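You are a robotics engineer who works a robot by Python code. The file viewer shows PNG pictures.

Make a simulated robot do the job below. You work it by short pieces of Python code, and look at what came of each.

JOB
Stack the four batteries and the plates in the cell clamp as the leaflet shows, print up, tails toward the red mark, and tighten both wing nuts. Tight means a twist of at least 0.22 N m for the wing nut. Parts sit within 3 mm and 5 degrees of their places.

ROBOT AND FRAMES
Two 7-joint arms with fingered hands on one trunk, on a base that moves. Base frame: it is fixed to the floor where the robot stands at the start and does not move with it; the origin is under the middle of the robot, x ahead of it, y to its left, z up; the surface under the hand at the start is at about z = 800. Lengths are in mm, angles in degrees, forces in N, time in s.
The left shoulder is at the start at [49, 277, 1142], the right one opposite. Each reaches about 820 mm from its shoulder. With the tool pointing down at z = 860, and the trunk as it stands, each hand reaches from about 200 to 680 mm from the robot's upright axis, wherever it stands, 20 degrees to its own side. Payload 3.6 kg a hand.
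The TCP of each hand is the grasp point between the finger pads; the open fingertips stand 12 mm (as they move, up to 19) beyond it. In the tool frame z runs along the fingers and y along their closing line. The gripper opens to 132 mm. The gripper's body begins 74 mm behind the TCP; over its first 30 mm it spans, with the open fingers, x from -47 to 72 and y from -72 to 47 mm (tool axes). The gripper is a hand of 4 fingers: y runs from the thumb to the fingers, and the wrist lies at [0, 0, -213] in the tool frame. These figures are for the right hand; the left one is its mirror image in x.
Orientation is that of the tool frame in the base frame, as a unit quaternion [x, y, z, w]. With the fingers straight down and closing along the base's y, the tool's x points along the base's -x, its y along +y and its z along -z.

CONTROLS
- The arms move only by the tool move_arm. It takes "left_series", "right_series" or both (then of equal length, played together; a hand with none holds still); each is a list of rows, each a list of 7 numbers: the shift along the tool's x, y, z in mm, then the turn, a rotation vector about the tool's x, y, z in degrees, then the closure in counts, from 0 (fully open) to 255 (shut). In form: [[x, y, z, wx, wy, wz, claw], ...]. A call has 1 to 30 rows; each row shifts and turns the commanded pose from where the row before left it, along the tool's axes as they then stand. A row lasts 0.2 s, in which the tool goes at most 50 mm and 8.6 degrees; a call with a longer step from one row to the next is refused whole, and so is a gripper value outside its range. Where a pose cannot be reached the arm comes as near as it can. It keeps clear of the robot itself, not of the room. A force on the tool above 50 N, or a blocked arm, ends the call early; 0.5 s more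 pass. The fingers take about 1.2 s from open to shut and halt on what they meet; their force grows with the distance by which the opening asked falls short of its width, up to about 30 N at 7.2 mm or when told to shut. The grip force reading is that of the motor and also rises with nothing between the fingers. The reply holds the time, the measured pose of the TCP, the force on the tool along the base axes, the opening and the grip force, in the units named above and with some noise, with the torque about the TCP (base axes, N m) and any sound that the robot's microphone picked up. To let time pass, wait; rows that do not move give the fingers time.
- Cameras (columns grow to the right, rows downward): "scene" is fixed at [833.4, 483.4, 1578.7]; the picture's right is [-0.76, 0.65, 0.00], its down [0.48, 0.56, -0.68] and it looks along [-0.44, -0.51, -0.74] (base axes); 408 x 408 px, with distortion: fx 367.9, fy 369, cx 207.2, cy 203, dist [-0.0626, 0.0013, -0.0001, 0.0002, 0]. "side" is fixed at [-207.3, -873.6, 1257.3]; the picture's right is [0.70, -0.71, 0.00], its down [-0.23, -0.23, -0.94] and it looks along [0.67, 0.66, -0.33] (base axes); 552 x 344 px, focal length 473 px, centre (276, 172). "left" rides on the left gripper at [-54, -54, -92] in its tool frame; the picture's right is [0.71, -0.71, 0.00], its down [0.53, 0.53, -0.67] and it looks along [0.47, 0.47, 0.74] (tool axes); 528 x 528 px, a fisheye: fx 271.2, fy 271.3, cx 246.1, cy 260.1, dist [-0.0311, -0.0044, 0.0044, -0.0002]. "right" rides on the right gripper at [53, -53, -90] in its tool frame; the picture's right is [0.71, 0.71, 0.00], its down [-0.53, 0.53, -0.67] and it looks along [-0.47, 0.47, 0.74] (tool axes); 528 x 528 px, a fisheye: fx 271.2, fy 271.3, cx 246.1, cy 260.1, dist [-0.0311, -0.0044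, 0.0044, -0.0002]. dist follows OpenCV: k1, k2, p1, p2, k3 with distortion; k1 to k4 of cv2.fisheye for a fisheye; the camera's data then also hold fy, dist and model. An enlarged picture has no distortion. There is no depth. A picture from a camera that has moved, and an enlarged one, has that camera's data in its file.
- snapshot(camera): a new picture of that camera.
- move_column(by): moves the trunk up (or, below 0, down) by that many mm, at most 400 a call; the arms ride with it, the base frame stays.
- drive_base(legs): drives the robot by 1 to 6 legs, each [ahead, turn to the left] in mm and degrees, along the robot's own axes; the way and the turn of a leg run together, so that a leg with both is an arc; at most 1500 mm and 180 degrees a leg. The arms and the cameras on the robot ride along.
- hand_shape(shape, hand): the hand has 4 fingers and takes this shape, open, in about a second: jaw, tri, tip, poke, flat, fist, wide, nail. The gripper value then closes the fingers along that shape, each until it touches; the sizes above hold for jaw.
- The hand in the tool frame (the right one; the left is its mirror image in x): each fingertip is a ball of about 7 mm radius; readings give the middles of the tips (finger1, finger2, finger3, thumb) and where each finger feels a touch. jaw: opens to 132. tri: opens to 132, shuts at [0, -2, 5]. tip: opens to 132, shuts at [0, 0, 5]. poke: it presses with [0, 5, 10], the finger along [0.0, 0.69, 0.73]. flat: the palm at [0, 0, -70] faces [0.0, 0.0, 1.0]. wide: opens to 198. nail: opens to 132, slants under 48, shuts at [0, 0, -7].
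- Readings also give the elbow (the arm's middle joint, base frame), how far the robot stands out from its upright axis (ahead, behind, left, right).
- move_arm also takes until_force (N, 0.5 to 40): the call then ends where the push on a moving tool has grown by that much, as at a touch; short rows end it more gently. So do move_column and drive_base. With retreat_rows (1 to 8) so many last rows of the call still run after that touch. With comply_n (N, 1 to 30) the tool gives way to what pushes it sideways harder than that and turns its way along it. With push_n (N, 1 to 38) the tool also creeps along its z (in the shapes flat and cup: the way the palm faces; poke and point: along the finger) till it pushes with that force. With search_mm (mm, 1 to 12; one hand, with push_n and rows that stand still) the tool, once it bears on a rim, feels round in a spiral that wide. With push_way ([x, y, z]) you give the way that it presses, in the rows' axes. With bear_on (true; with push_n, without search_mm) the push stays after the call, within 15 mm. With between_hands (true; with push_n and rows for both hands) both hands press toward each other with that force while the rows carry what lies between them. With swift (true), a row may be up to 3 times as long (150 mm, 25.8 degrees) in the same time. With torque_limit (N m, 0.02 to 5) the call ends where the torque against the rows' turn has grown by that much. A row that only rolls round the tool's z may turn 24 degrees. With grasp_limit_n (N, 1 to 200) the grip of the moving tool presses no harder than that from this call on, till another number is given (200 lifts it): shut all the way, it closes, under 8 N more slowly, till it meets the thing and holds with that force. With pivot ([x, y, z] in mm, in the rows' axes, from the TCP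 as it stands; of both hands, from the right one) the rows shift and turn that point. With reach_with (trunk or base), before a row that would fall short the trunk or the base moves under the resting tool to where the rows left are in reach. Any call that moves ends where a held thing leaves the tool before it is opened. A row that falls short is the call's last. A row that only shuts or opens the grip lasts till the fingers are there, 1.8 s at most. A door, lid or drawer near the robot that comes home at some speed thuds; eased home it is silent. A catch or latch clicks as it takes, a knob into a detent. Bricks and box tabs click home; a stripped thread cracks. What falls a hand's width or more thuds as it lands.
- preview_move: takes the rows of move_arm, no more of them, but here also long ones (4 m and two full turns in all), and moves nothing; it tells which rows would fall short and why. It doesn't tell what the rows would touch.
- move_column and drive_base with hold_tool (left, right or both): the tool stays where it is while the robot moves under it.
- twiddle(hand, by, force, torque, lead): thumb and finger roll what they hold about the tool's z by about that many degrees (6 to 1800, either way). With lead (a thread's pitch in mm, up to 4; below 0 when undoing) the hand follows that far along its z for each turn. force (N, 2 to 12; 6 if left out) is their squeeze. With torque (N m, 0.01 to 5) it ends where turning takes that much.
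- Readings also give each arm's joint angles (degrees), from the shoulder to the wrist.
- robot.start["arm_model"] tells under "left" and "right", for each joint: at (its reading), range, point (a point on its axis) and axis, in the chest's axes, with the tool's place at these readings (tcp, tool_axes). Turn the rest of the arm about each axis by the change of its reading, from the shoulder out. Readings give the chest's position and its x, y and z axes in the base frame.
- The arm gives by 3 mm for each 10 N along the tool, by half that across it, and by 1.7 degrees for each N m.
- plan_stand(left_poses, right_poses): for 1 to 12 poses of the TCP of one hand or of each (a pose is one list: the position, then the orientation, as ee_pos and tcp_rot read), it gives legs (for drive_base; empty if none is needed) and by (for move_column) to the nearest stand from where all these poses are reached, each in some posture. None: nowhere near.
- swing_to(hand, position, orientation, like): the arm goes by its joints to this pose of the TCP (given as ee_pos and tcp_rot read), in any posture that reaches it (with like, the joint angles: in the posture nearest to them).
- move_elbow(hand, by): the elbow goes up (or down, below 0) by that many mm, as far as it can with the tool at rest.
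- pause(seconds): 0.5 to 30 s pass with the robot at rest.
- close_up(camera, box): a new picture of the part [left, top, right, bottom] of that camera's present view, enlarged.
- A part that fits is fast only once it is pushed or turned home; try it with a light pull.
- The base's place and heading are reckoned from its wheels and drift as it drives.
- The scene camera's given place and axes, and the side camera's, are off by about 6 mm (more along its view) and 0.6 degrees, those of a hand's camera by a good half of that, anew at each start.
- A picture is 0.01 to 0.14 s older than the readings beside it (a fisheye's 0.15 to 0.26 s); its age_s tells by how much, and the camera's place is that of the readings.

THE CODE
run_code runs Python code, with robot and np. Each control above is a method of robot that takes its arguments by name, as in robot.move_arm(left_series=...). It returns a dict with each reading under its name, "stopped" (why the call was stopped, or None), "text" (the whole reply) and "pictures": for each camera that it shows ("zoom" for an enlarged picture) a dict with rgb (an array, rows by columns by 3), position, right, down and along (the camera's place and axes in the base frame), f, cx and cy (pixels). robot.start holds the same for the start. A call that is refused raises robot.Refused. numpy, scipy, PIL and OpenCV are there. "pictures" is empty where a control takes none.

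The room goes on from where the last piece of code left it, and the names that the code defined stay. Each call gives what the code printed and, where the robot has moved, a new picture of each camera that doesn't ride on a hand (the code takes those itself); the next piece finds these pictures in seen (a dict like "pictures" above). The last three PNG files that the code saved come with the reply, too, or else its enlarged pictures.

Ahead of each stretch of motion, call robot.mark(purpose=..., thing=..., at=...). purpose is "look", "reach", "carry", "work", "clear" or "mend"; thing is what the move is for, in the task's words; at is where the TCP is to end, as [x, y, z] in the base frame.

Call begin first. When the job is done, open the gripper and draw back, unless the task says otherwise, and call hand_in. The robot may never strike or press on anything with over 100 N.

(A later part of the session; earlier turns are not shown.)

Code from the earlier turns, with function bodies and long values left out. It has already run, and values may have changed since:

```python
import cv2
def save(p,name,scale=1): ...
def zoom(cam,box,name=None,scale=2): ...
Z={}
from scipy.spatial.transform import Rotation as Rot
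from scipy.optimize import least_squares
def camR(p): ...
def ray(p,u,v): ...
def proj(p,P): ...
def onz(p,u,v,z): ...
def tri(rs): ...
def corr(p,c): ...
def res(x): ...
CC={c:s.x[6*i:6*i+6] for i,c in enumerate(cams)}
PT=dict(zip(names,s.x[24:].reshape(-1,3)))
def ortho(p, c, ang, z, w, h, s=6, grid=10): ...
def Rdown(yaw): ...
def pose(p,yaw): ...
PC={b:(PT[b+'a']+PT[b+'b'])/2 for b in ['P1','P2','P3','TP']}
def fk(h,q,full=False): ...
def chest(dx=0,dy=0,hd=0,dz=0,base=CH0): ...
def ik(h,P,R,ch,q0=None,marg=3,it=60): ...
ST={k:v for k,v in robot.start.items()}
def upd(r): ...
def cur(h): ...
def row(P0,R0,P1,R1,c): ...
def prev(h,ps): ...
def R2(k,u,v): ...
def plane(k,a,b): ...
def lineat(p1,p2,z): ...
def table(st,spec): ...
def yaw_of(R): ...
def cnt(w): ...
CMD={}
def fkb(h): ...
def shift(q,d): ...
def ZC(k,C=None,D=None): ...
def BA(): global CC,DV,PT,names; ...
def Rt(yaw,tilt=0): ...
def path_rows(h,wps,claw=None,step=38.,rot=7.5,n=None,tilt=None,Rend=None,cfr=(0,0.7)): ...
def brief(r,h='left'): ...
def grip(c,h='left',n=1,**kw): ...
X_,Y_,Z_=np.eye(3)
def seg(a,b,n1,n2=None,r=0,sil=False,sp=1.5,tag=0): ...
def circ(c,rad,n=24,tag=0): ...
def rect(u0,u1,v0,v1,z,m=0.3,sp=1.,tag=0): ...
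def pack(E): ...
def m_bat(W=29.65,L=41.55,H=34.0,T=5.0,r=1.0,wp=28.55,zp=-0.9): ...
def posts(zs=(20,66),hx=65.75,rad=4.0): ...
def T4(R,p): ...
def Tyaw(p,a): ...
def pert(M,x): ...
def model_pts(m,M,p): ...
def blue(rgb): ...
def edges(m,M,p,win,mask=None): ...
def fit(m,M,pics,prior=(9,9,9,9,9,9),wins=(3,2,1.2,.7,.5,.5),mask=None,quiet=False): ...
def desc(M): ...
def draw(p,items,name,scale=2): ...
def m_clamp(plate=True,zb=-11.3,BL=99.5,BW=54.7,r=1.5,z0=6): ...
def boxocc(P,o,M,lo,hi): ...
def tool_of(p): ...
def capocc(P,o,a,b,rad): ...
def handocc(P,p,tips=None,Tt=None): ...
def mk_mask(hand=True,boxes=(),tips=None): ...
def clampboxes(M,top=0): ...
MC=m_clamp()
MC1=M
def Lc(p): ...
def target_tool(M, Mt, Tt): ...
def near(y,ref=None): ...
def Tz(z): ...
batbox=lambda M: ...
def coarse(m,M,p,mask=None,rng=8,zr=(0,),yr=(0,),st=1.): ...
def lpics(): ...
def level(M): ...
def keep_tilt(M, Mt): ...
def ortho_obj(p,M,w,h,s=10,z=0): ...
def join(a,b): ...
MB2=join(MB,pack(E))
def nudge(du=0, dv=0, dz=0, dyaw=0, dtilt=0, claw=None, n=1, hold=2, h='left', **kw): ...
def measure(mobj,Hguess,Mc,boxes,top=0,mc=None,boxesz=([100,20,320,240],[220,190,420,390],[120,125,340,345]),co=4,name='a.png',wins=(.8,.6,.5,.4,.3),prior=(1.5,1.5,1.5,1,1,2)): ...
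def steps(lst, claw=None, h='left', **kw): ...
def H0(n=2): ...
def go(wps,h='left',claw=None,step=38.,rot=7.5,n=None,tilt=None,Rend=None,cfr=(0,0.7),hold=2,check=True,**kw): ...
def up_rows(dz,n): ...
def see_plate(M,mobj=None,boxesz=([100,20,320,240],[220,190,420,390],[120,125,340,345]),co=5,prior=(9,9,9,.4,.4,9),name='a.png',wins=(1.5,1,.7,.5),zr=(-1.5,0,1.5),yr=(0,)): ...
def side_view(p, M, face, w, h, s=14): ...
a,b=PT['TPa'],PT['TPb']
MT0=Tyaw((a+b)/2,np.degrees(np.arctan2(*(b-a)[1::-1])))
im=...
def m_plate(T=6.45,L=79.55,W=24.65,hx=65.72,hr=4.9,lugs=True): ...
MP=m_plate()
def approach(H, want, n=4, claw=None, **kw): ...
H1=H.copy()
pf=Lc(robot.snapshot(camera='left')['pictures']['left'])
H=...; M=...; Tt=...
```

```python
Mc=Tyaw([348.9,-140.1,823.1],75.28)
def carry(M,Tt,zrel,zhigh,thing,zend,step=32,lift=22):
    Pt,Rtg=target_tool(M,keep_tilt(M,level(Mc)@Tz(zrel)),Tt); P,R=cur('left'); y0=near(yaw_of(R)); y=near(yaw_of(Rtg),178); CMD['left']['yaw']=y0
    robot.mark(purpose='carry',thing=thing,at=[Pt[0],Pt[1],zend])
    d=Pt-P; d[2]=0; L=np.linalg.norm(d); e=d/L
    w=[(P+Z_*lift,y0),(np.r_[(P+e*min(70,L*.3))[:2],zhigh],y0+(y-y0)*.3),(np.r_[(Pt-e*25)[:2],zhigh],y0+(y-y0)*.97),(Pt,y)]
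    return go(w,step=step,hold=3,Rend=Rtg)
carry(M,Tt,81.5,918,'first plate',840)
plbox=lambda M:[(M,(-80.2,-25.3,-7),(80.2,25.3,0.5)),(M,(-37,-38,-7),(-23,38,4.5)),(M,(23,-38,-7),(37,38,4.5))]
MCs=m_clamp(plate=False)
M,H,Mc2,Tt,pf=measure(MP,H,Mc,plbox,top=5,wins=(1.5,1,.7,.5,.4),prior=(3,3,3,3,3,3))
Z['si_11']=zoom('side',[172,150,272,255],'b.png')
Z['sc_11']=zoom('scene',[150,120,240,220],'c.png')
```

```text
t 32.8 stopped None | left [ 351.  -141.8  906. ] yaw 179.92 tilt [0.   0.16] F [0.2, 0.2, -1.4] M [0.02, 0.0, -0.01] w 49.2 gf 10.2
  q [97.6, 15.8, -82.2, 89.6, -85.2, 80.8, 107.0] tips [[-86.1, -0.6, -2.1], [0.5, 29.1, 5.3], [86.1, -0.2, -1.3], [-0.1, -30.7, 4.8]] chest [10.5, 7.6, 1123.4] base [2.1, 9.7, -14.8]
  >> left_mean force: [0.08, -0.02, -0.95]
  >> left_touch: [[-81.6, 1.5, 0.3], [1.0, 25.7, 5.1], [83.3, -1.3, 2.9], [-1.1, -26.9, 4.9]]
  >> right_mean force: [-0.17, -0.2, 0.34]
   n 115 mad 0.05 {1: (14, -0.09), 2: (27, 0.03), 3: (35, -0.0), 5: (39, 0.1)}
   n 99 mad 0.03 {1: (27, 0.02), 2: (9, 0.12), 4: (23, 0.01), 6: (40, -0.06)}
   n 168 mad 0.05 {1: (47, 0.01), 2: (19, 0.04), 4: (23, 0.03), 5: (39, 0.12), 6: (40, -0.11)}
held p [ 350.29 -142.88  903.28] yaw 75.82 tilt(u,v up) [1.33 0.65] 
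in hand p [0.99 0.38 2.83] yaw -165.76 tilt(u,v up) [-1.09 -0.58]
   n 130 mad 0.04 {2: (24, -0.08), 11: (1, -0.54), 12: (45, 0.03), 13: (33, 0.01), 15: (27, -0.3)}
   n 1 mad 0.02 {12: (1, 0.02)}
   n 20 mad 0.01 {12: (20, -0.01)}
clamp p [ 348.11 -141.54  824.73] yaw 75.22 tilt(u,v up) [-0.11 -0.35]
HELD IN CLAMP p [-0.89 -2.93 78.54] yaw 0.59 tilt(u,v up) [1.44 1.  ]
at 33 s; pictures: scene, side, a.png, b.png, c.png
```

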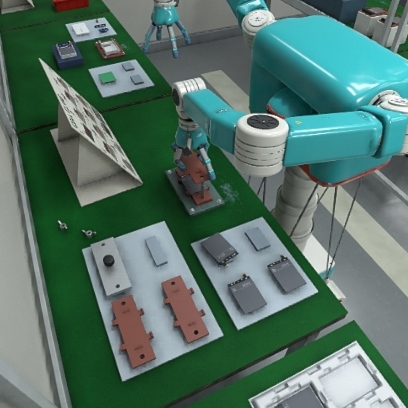

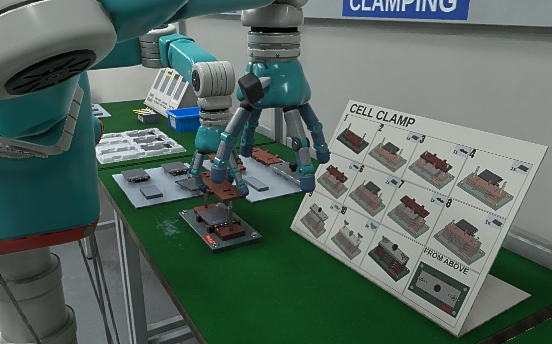

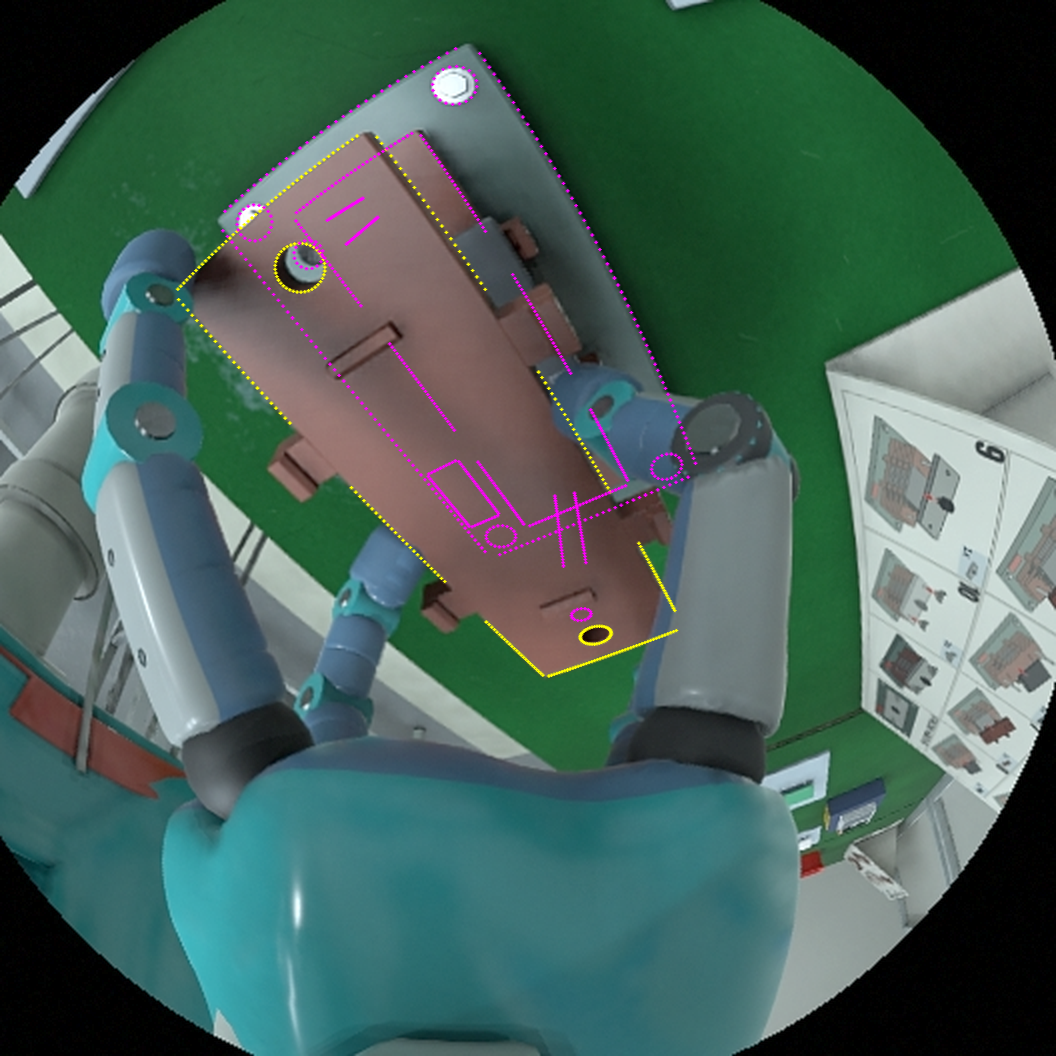

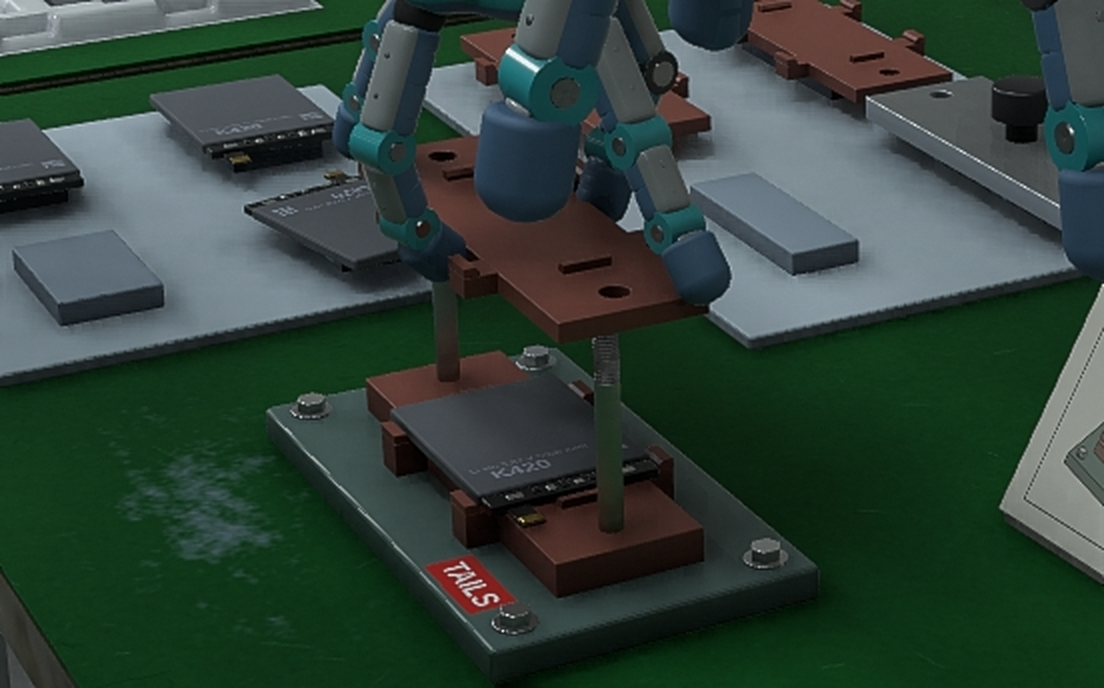

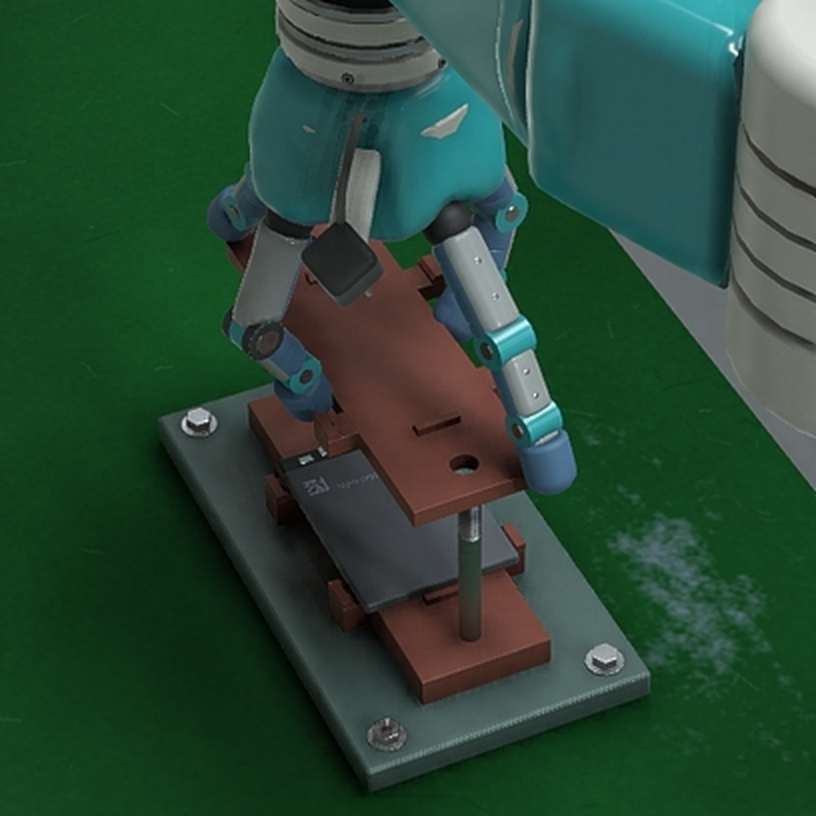

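```python
def movecam(p,M):
    q=dict(p); R=camR(p)@M[:3,:3].T; q['right'],q['down'],q['along']=R; q['position']=M[:3,:3]@p['position']+M[:3,3]; return q
inv=np.linalg.inv
MCW=Tyaw(MC1[:3,3],75.22)
FIX={}
for c,ks in (('sc',['sc_clamp','sc_5']),('si',['si_clamp','si_5','si_cl2'])):
    Mx=fit(MC,MCW,[ZC(k) for k in ks],wins=(1,.7,.5),prior=(.15,.15,.15,.02,.02,.02),mask=mk_mask(False,clampboxes(MCW))); print(c,desc(Mx)); FIX[c]=inv(Mx)
def Fc(p,c): return movecam(corr(p,CC[c]),FIX[c])   # fixed camera in the clamp's frame
def rightocc(P,p):
    P0,R=cur('right'); Tt=inv(Mc)@T4(R,P0); return handocc(P,p,ST['right_fingertips'],Tt) if False else np.zeros(len(P),bool)
def joint(mobj,H,Mcl,boxes,top=0,mc=None,fb=([155,135,235,215],[182,160,266,240]),wins=(1.5,1,.7,.5,.4),use=('sc','si'),boxesz=([100,10,320,230],[220,190,420,390],[120,125,340,345]),hw=(1.2,.8,.6,.5,.4),hprior=(2,2,2,2,2,2),show=True):
    mc=mc or MC
    ps=[Lc(zoom('left',b)) for b in boxesz]; pf=Lc(robot.snapshot(camera='left')['pictures']['left']); Tt=tool_of(pf)
    Mo=fit(mobj,Tt@H,ps,wins=hw,mask=mk_mask(),prior=hprior,quiet=True); H=inv(Tt)@Mo
    Mcl=coarse(mc,level(Mcl),pf,mk_mask(True,clampboxes(Mcl,top)+boxes(Mo)),rng=4,zr=(-1.5,0,1.5))
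    Mcl=fit(mc,Mcl,ps,wins=(1.5,1,.7,.5),mask=mk_mask(True,clampboxes(Mcl,top)+boxes(Mo)),prior=(2,2,2,.3,.3,1),quiet=True)
    X0=inv(Mcl)@Mo; print('in hand',desc(H)); print('hand cam only',desc(X0))
    fs=[Fc(zoom({'sc':'scene','si':'side'}[c],b),c) for c,b in zip(('sc','si'),fb) if c in use]
    for p in ps+fs: edges(mobj,np.eye(4),p,1)
    x=np.zeros(6)
    def fm(X):
        Tl=X@inv(H); tips=ST['left_fingertips']
        def f(P,p):
            out=np.zeros(len(P),bool); o=p['position']
            for t,e in zip(tips,[-X_,Y_,X_,-Y_]):
                t=np.array(t,float); r=t@e; rk=min(62,36+0.5*r)
                pts=[Tl[:3,:3]@q+Tl[:3,3] for q in [30*e-74*Z_,rk*e+(-33-(rk-52)*0.7)*Z_,(r+3+max(0,47-r)*.4-max(0,r-50)*.35)*e+(t[2]-15)*Z_,t]]
                for a,b in zip(pts[:-1],pts[1:]): out|=capocc(P,o,a,b,10)
            out|=boxocc(P,o,Tl,(-42,-42,-250),(42,42,-70))|boxocc(P,o,Tl,(-72,-72,-112),(-40,-40,-76))
            for s in (1,-1): out|=capocc(P,o,np.array([s*65.7,0,X[2,3]+1.]),np.array([s*65.7,0,max(66.,X[2,3]+2)]),4.5) if X[2,3]<66 else False
            return ~out
        return f
    for win in wins:
        X=pert(X0,x); Mcl=Mo@inv(X)
        D1=[edges(mc,Mcl,p,win,mk_mask(True,clampboxes(Mcl,top)+boxes(Mo))) for p in ps]; D2=[edges(mobj,X,p,win,fm(X)) for p in fs]
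        def f(x):
            X=pert(X0,x); Mcl=Mo@inv(X); out=[]
            for m,M,pp,DD,wt in ((mc,Mcl,ps,D1,.5),(mobj,X,fs,D2,1)):
                for p,(ok,q,n,sc,_) in zip(pp,DD):
                    e=((proj(p,model_pts(m,M,p)[0][ok])-q[ok])*n[ok]).sum(1)/np.hypot(0.35,sc[ok]*max(0.15,win*0.15)); out.append(wt*np.sign(e)*np.sqrt(np.log1p(e*e)))
            return np.concatenate(out+[x/3,np.degrees(Mcl[2,:2]-np.radians([-.05,-.3]))/.1])
        x=least_squares(f,x).x
    X=pert(X0,x); Mcl=Mo@inv(X)
    for p in fs:
        ok,q,n,sc,uv=edges(mobj,X,p,.8,fm(X)); e=((q-uv)*n).sum(1)/sc
        print('   n',ok.sum(),{int(t):(int((ok&(mobj['tag']==t)).sum()),round(float(np.median(e[ok&(mobj['tag']==t)])),2)) for t in np.unique(mobj['tag'][ok])})
    print('clamp',desc(Mcl)); print('JOINT',desc(X),'| ends',(X@[65.72,0,0,1])[:3]-[65.72,0,0],(X@[-65.72,0,0,1])[:3]+[65.72,0,0])
    if show:
        draw(ps[0] if mobj is not MB2 else ps[2],[(mobj,Mo,(255,255,0)),(mc,Mcl,(255,0,255))],'a.png')
        for p,nm in zip(fs,['b.png','c.png']): draw(p,[(mobj,X,(255,255,0))],nm)
    return X,H,Mcl,Mo,Tt
X,H,Mcl,M,Tt=joint(MP,H,Mc,plbox,top=5)
```

```text
n 570 mad 0.15 {1: (74, -0.18), 2: (77, -0.01), 3: (31, 0.23), 4: (27, -0.2), 7: (52, -0.22), 8: (52, -0.0), 9: (16, -0.22), 10: (16, -0.16), 11: (63, -0.05), 14: (31, -0.21), 15: (79, -0.18), 16: (52, 0.07)}
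   n 566 mad 0.10 {1: (73, -0.21), 2: (77, 0.01), 3: (31, 0.07), 4: (27, -0.27), 7: (52, -0.08), 8: (52, -0.11), 9: (16, -0.29), 10: (14, 0.18), 11: (63, -0.03), 14: (31, -0.09), 15: (78, -0.22), 16: (52, 0.06)}
sc p [ 350.24 -139.24  822.45] yaw 75.22 tilt(u,v up) [0. 0.]
   n 536 mad 0.16 {1: (70, -0.16), 2: (62, 0.33), 3: (30, 0.4), 4: (31, 0.0), 7: (52, 0.08), 8: (52, 0.09), 9: (16, 0.14), 10: (16, -0.14), 12: (61, -0.17), 13: (13, -0.14), 15: (68, 0.04), 16: (65, 0.04)}
   n 541 mad 0.15 {1: (70, -0.07), 2: (63, 0.39), 3: (28, 0.47), 4: (31, 0.05), 7: (52, 0.1), 8: (52, 0.08), 9: (16, 0.09), 10: (15, 0.14), 12: (61, -0.11), 13: (12, -0.18), 15: (76, -0.09), 16: (65, 0.06)}
   n 451 mad 0.12 {1: (70, -0.04), 2: (62, 0.36), 3: (26, 0.36), 4: (31, 0.03), 7: (16, 0.07), 8: (52, 0.12), 12: (58, -0.13), 13: (9, -0.18), 15: (61, 0.03), 16: (66, 0.08)}
si p [ 350.13 -139.31  822.35] yaw 75.23 tilt(u,v up) [-0.    0.02]
in hand p [0.97 0.38 2.82] yaw -165.76 tilt(u,v up) [-1.09 -0.57]
hand cam only p [-0.8  -2.61 79.53] yaw 0.57 tilt(u,v up) [1.3  0.83]
   n 116 {1: (8, 0.2), 2: (36, 0.04), 3: (37, 0.0), 5: (35, -0.2)}
   n 186 {1: (28, 0.08), 2: (14, 0.24), 3: (18, 0.07), 4: (46, 0.06), 5: (40, -0.21), 6: (40, -0.16)}
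clamp p [ 348.25 -141.53  823.64] yaw 75.26 tilt(u,v up) [-0.  -0.1]
JOINT p [-0.78 -2.46 79.65] yaw 0.56 tilt(u,v up) [1.33 0.74] | ends [-0.8  -1.81 81.17] [-0.75 -3.1  78.12]
at 33 s; pictures: a.png, b.png, c.png
```

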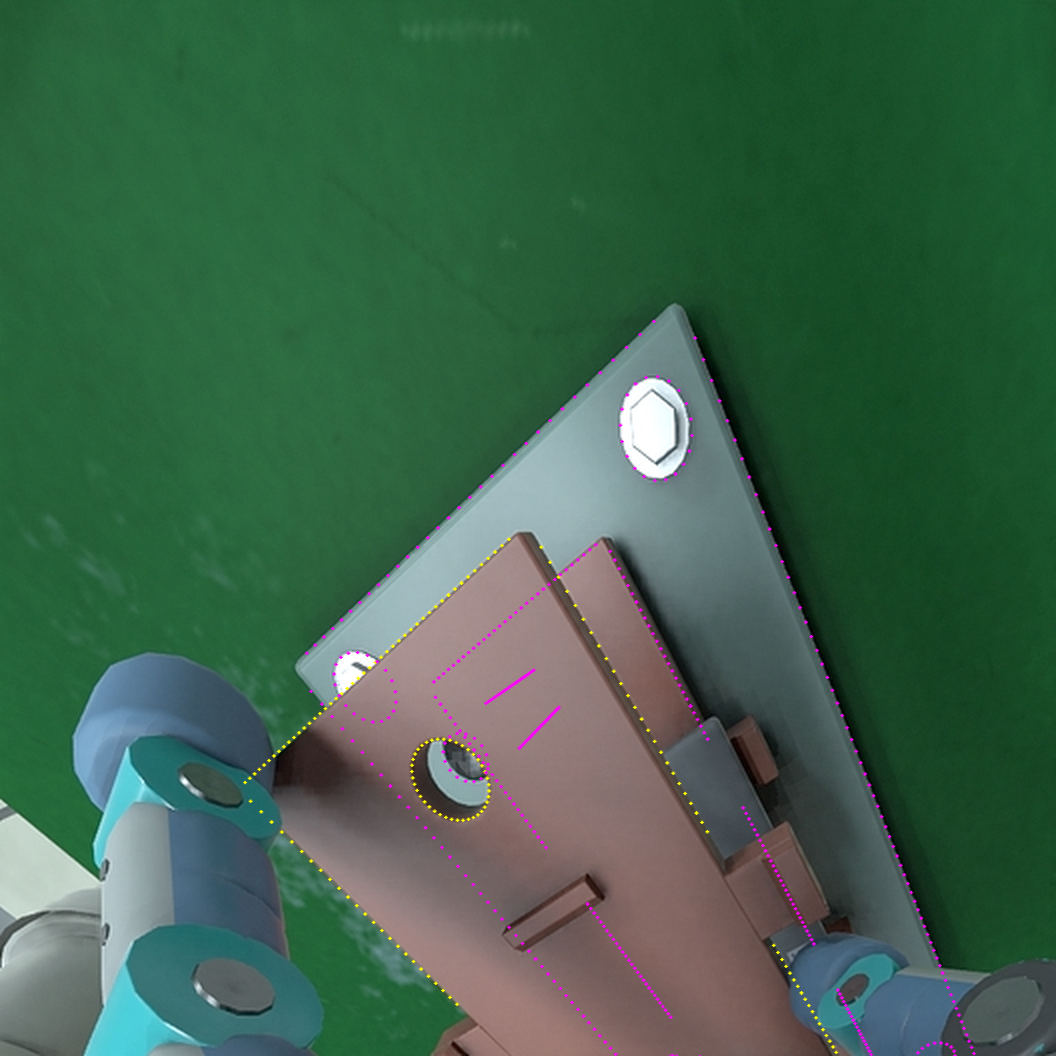

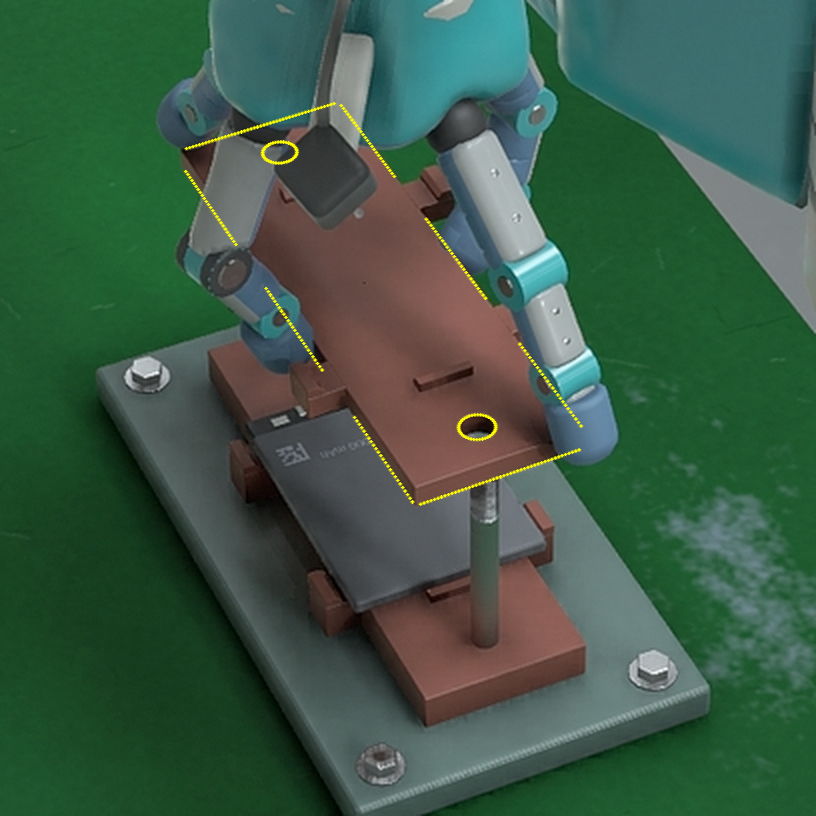

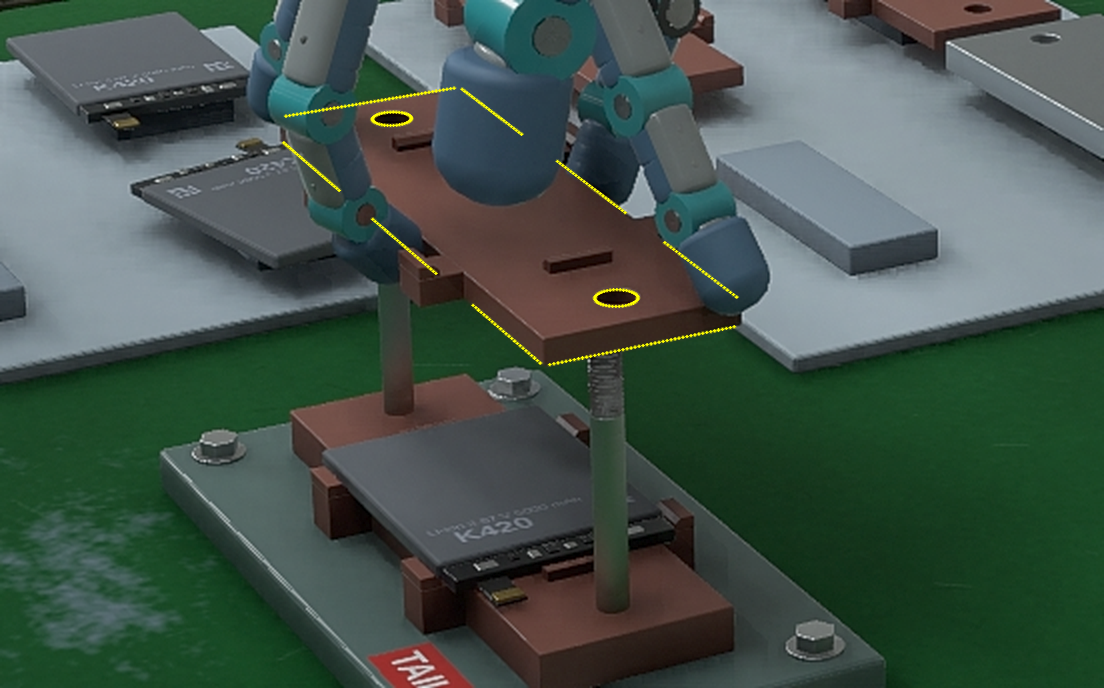

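```python
def correct(M,Mcl,Tt,Xt,n=2,hold=3,extra=(),**kw):
    Pt,Rtg=target_tool(M,Mcl@Xt,Tt); P,R=cur('left'); c=CMD['left']['claw']; rv=Rot.from_matrix(R.T@Rtg).as_rotvec(); rows=[]; P0,R0=P,R
    for i in range(n):
        P1=P0+(Pt-P0)*(i+1)/n; R1=R0@Rot.from_rotvec(rv*(i+1)/n).as_matrix(); rows.append(row(P,R,P1,R1,c)); P,R=P1,R1
    for dz in extra: rows.append(row(P,R,P+Z_*dz,R,c)); P=P+Z_*dz
    r=upd(robot.move_arm(left_series=rows+H0(hold),**kw)); CMD['left']['yaw']=near(yaw_of(cur('left')[1])); brief(r); return r
correct(M,Mcl,Tt,Tz(76.5))
X,H,Mcl,M,Tt=joint(MP,H,Mcl,plbox,top=5)
```

```text
t 33.9 stopped None | left [ 349.6 -139.6  903.1] yaw 179.19 tilt [ 0.4  -1.22] F [-0.4, 0.4, -1.0] M [-0.02, 0.01, -0.02] w 49.2 gf 10.6
  q [97.0, 16.6, -82.3, 91.7, -86.6, 79.3, 107.5] tips [[-86.1, -0.6, -2.1], [0.5, 29.1, 5.3], [86.1, -0.2, -1.3], [-0.1, -30.7, 4.8]] chest [10.5, 7.7, 1123.4] base [2.1, 9.7, -14.8]
  >> left_mean force: [-0.28, -0.42, -0.56]
  >> left_touch: [[-82.3, 1.0, 0.5], [0.7, 25.2, 5.4], [85.1, -1.0, 3.3], [-0.4, -27.2, 4.8]]
  >> right_mean force: [0.39, 0.09, 0.19]
in hand p [0.99 0.35 2.68] yaw -165.76 tilt(u,v up) [-1.22 -0.62]
hand cam only p [-0.8  -0.32 76.52] yaw -0.25 tilt(u,v up) [0.27 0.11]
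   n 121 {1: (8, 0.23), 2: (37, 0.05), 3: (37, -0.0), 4: (2, 0.51), 5: (37, -0.17)}
   n 190 {1: (28, 0.11), 2: (14, 0.21), 3: (22, 0.03), 4: (46, 0.06), 5: (40, -0.14), 6: (40, -0.22)}
clamp p [ 349.7  -140.95  823.05] yaw 75.20 tilt(u,v up) [ 0.2  -0.02]
JOINT p [-0.38 -0.22 76.2 ] yaw -0.24 tilt(u,v up) [0.08 0.03] | ends [-0.39 -0.49 76.29] [-0.37  0.05 76.1 ]
at 34 s; pictures: scene, side, a.png, b.png, c.png
```

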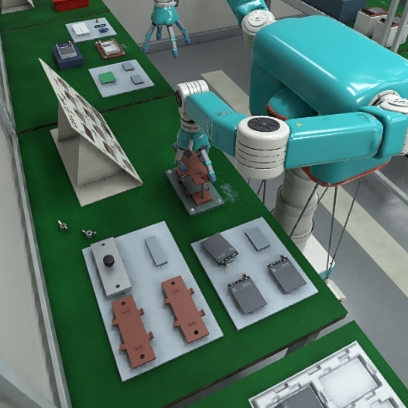

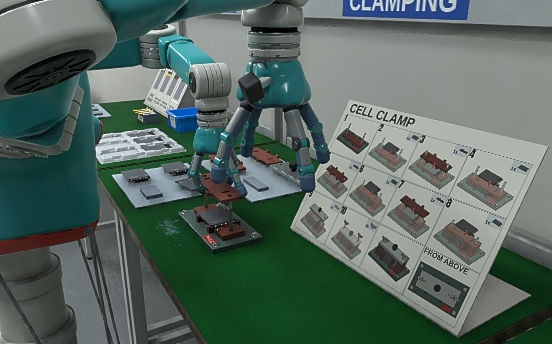

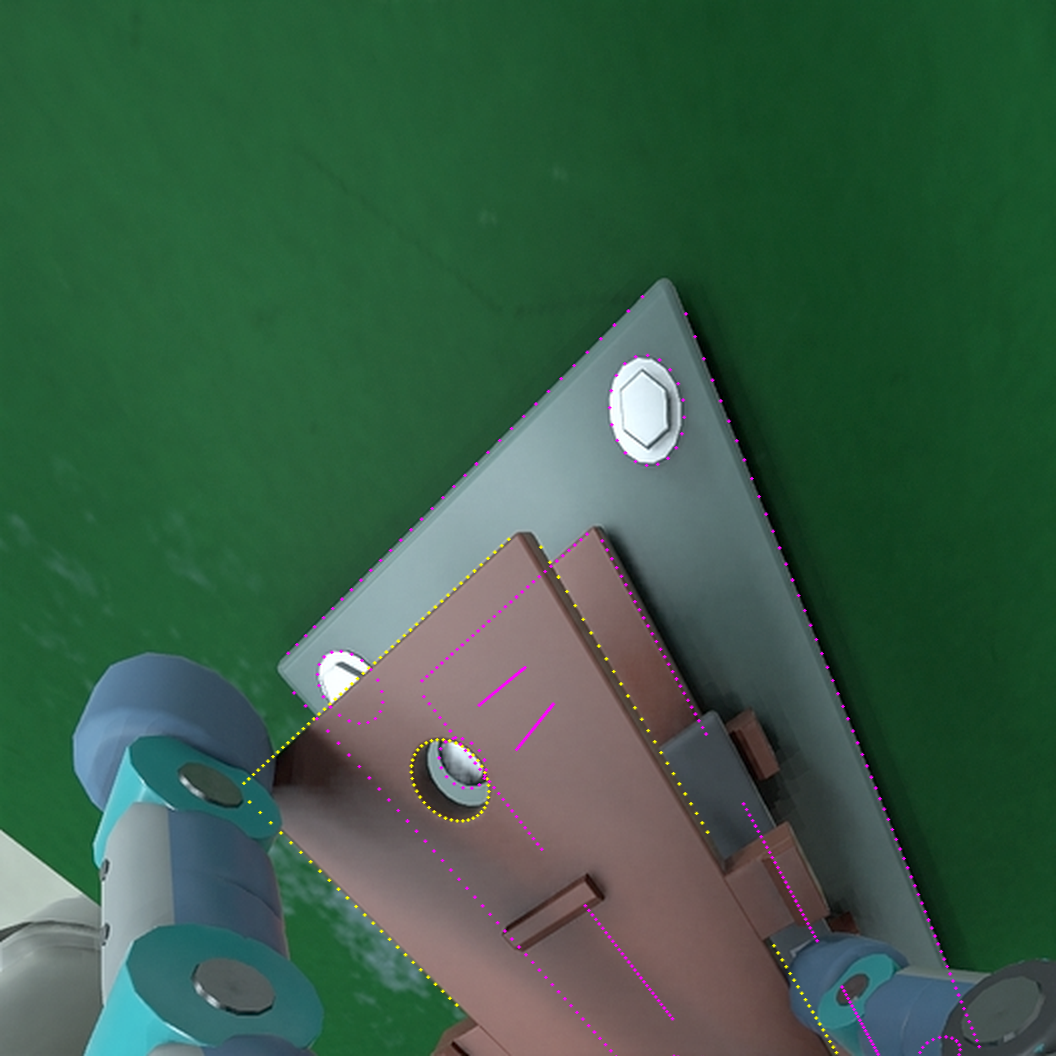

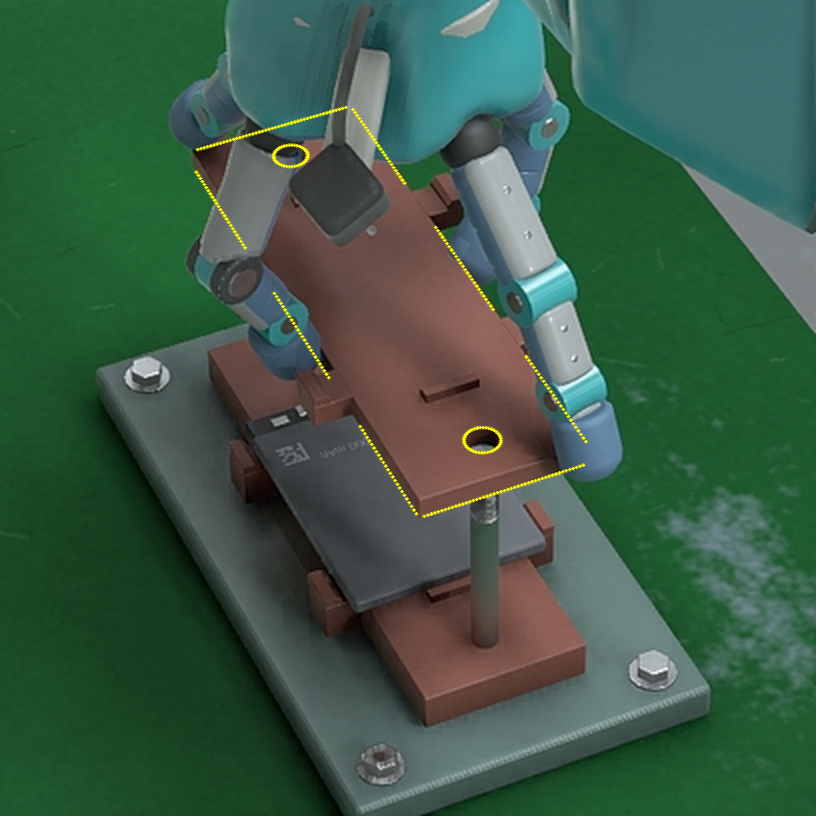

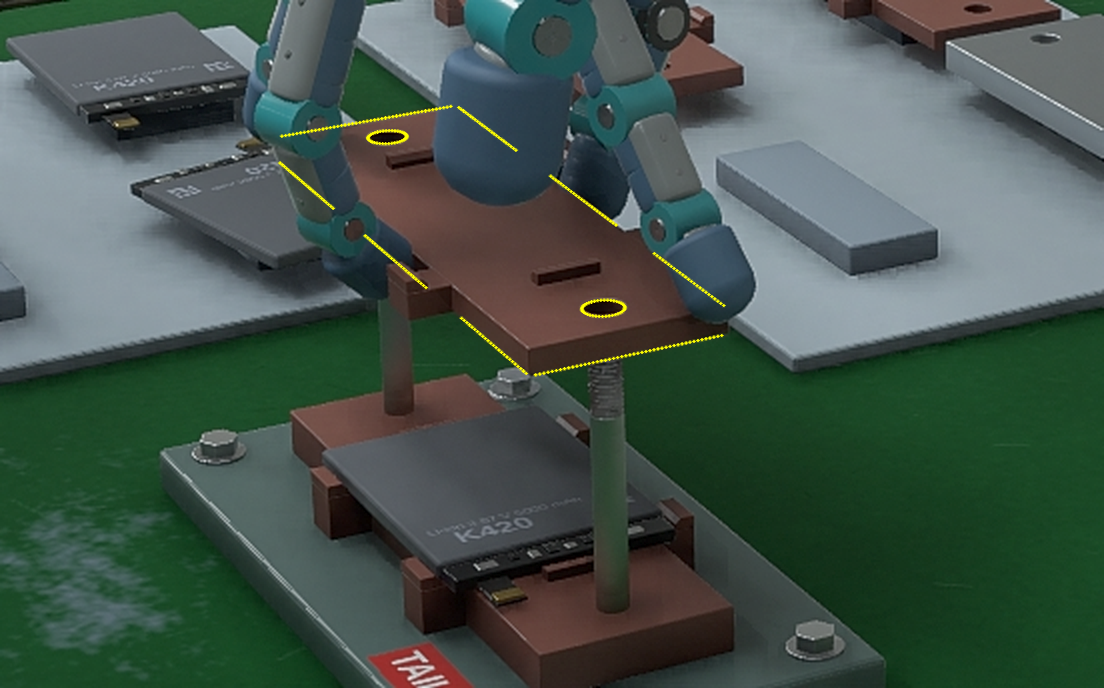

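```python
def slide(X,zend,force=3.5,ent=True):
    du,dv=-X[0,3],-X[1,3]; dy=-np.degrees(np.arctan2(X[1,0],X[0,0])); D=X[2,3]-zend
    a=[.7,1.5,2,3] if ent else [1.5,3]; b=[3,2,1]; m=D-sum(a)-sum(b)
    if m<0: seq=list(np.array(a+b)*D/(sum(a)+sum(b)))
    else: n=int(np.ceil(m/4.9)); seq=a+[m/n]*n+b
    l=[(du,dv,-seq[0],dy)]+[(0,0,-z) for z in seq[1:]]+[(0,0,0)]*2
    return steps(l,until_force=force)
robot.mark(purpose='carry',thing='first plate',at=[349.6,-139.6,841])
r=slide(X,15.2)
M,H,Mcl,Tt,pf=measure(MP,H,Mcl,plbox,top=5,wins=(1.2,.8,.6,.5,.4),prior=(2,2,2,2,2,2))
Z['si_12']=zoom('side',[185,180,262,245],'b.png')
```

```text
t 37.9 stopped None | left [ 349.4 -139.5  841.1] yaw 179.44 tilt [ 0.4  -1.05] F [-0.2, -0.3, -0.3] M [0.0, 0.03, -0.03] w 49.1 gf 9.7
  q [91.9, 13.9, -87.2, 89.3, -92.0, 74.7, 107.8] tips [[-86.1, -0.6, -2.1], [0.5, 29.1, 5.3], [86.1, -0.2, -1.3], [-0.1, -30.7, 4.8]] chest [10.5, 7.7, 1123.4] base [2.1, 9.7, -14.8]
  >> left_mean force: [-0.18, 0.13, -1.18]
  >> left_touch: [[-81.8, 0.9, -0.1], [0.9, 26.4, 4.4], [84.0, -0.9, 4.2], [-1.1, -27.3, 5.3]]
  >> right_mean force: [-0.27, -0.05, 0.03]
   n 111 mad 0.07 {1: (16, 0.09), 2: (30, 0.01), 3: (35, -0.06), 5: (30, 0.03)}
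   n 82 mad 0.05 {1: (27, -0.03), 2: (9, 0.17), 4: (15, 0.02), 6: (31, 0.03)}
   n 142 mad 0.05 {1: (49, 0.01), 2: (19, 0.03), 4: (15, 0.04), 5: (29, 0.01), 6: (30, -0.02)}
held p [ 348.83 -140.77  838.61] yaw 75.34 tilt(u,v up) [0.04 0.43] 
in hand p [0.92 0.38 3.07] yaw -165.79 tilt(u,v up) [-1.05 -0.93]
   n 136 mad 0.04 {7: (38, 0.01), 9: (9, -0.25), 11: (7, 0.05), 12: (35, 0.03), 13: (27, -0.04), 15: (20, -0.28)}
   n 45 mad 0.07 {8: (24, -0.02), 11: (7, -0.01), 12: (1, -0.03), 14: (2, 0.0), 15: (5, -0.11), 16: (6, 0.13)}
   n 99 mad 0.04 {7: (33, 0.02), 8: (19, -0.05), 11: (20, 0.04), 12: (14, -0.03), 14: (2, 0.02), 15: (5, -0.23), 16: (6, 0.11)}
clamp p [ 348.33 -140.58  822.4 ] yaw 75.12 tilt(u,v up) [-0.1  -0.12]
HELD IN CLAMP p [-0.08 -0.56 16.21] yaw 0.22 tilt(u,v up) [0.14 0.54]
at 38 s; pictures: scene, side, a.png, b.png
```

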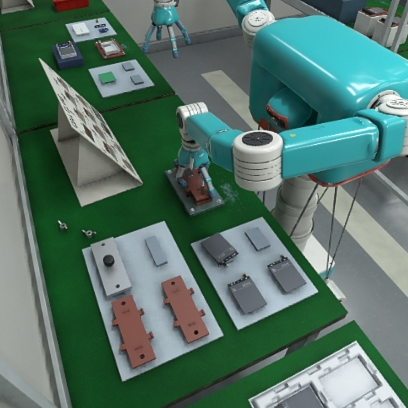

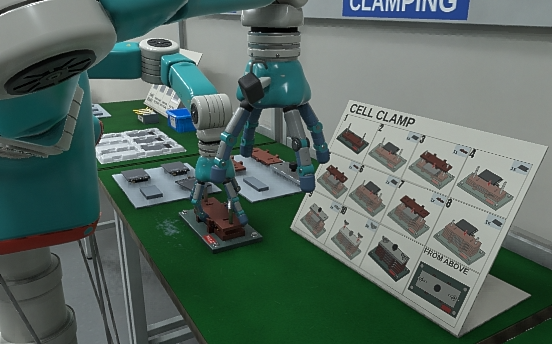

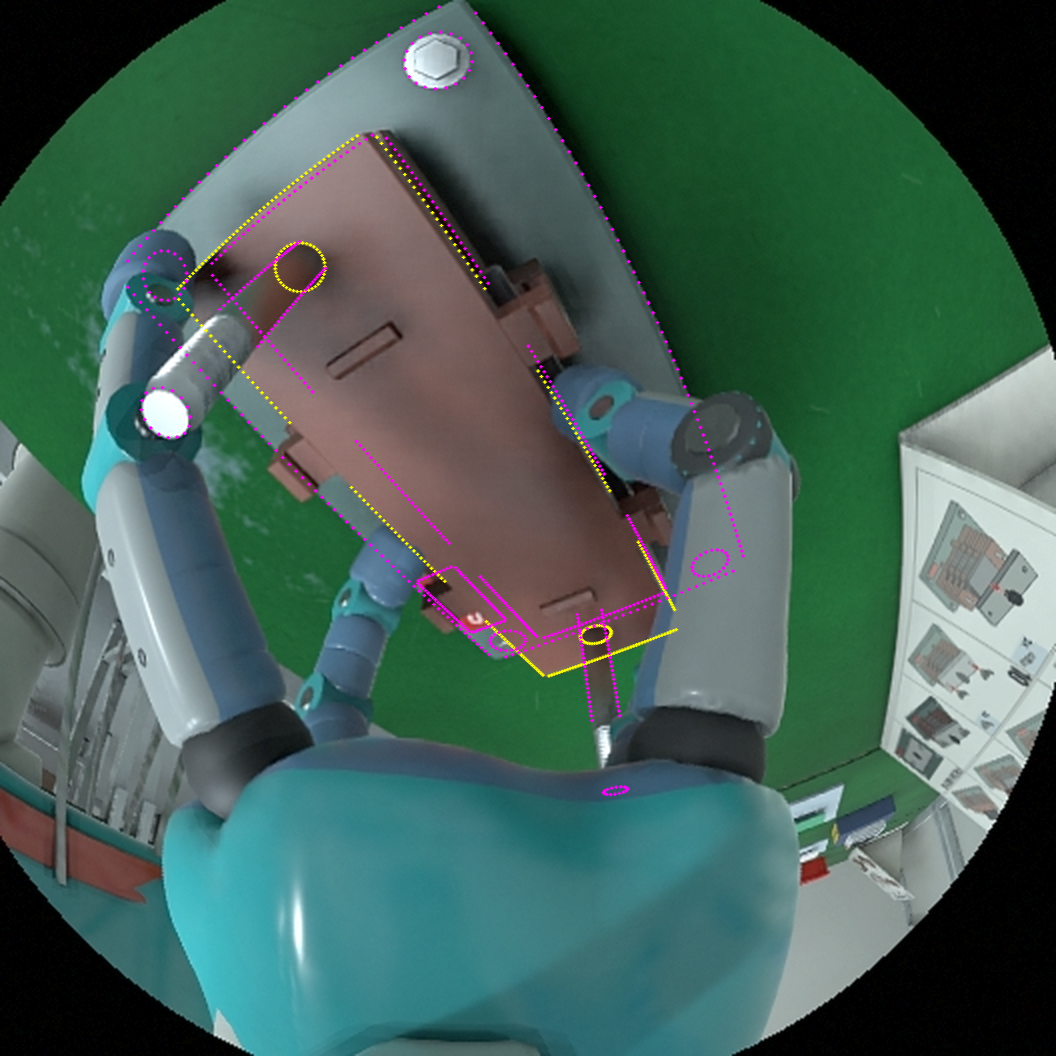

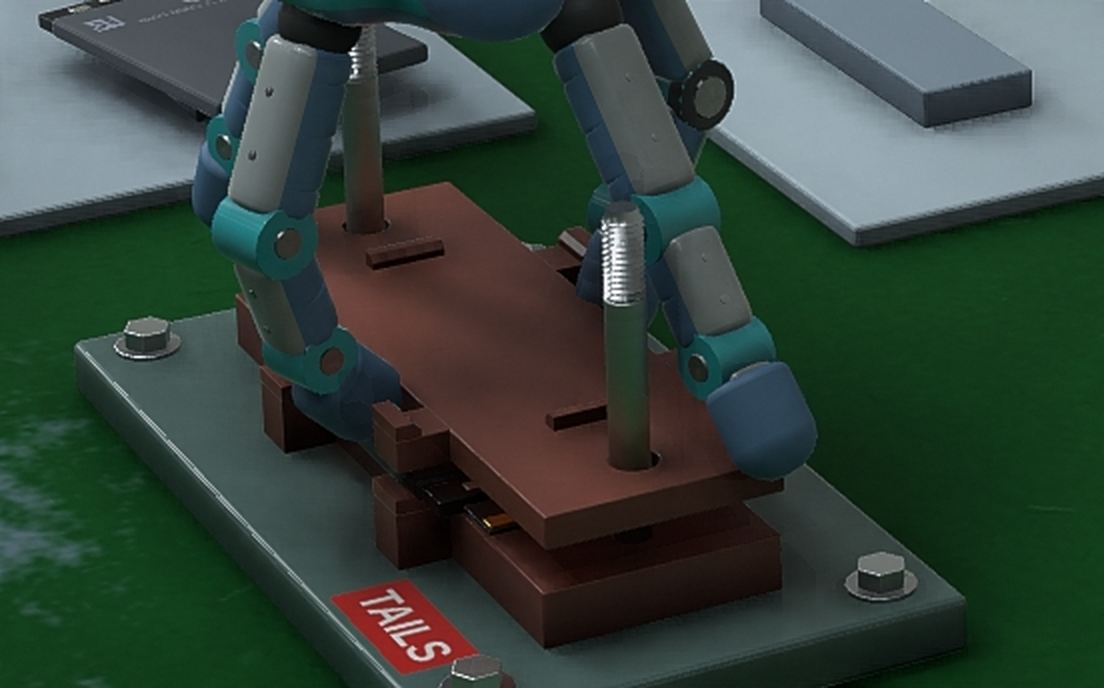

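```python
r=steps([(0,0.3,-1),(0,0.1,-.6),(0,0,-.4),(0,0,0)],until_force=1.5)
robot.mark(purpose='clear',thing='first plate',at=[349.5,-139.5,905])
r=steps([(0,0,0,0,0,cnt(54)),(0,0,0,0,0,cnt(72))])
def seated(mobj,zrel,Mcl,boxes,top):
    Tt=tool_of(Lc(robot.snapshot(camera='left')['pictures']['left']))
    return measure(mobj,inv(Tt)@Mcl@Tz(zrel),Mcl,boxes,top=top,wins=(2,1.5,1.2,.8,.6,.5,.4) if mobj is not MB2 else (1.2,.8,.5,.4,.3),prior=(3,3,3,1.5,1.5,2))
M,H,Mcl,Tt,pf=seated(MP,11.45,Mcl,plbox,5)
Z['si_12']=zoom('side',[190,195,255,243],'b.png')
```

```text
t 38.9 stopped stopped in row 2 (left hand): the force on the tool changed by as much as was asked; the commanded pose now lies on the row's line, as far along as the tool got | left [ 349.1 -138.6  841.9] yaw 179.52 tilt [ 0.32 -1.14] F [0.8, 0.2, 1.6] M [0.05, 0.02, -0.02] w 48.2 gf 9.7
  q [91.9, 13.9, -87.1, 89.5, -91.9, 74.7, 107.9] tips [[-86.1, -0.6, -2.1], [0.5, 29.1, 5.3], [86.1, -0.2, -1.3], [-0.1, -30.7, 4.8]] chest [10.4, 7.7, 1123.4] base [2.1, 9.7, -14.8]
  >> left_touch: [[-81.3, 0.9, 1.5], [0.6, 26.4, 6.1], [83.0, -0.7, 4.3], [0.0, -27.5, 5.1]]
  >> stopped in row 2 (left hand): the force on the tool changed by as much as was asked; the commanded pose now lies on the row's line, as far along as the tool got
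t 40.5 stopped None | left [ 349.2 -139.   841.7] yaw 179.52 tilt [ 0.32 -1.14] F [-0.3, 0.0, -0.1] M [-0.01, -0.03, 0.02] w 72.4 gf 0.1
  q [91.8, 13.8, -87.2, 89.4, -92.0, 74.6, 107.9] tips [[-96.5, -0.8, -9.1], [-0.2, 43.3, 4.8], [94.8, 0.6, -7.5], [-0.5, -42.7, 5.6]] chest [10.5, 7.7, 1123.4] base [2.1, 9.7, -14.8]
  >> left_mean force: [0.26, 0.3, 1.06]
  >> right_mean force: [-0.04, -0.19, -0.23]
   n 149 mad 0.13 {1: (24, 0.07), 2: (49, 0.05), 3: (47, -0.06), 5: (29, 0.17)}
   n 117 mad 0.07 {1: (28, -0.01), 2: (35, 0.06), 4: (24, 0.01), 6: (30, 0.1)}
   n 184 mad 0.06 {1: (65, 0.01), 2: (44, 0.04), 4: (24, 0.02), 5: (20, 0.15), 6: (31, 0.06)}
held p [ 349.81 -140.55  835.3 ] yaw 75.03 tilt(u,v up) [0.07 0.37] 
in hand p [ 0.8  -0.26  5.84] yaw -165.43 tilt(u,v up) [-1.14 -0.89]
   n 143 mad 0.05 {7: (43, 0.01), 9: (6, -0.3), 11: (9, 0.05), 12: (30, 0.03), 13: (28, -0.04), 15: (27, -0.32)}
   n 63 mad 0.07 {8: (35, -0.02), 11: (8, -0.03), 14: (3, 0.09), 15: (6, -0.11), 16: (11, 0.08)}
   n 123 mad 0.04 {7: (40, 0.03), 8: (30, 0.01), 11: (23, 0.02), 12: (10, -0.02), 14: (3, 0.13), 15: (6, -0.11), 16: (11, 0.07)}
clamp p [ 348.81 -140.47  822.67] yaw 75.12 tilt(u,v up) [-0.14 -0.12]
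HELD IN CLAMP p [ 0.15 -1.01 12.62] yaw -0.09 tilt(u,v up) [0.21 0.49]
at 41 s; pictures: scene, side, a.png, b.png
```

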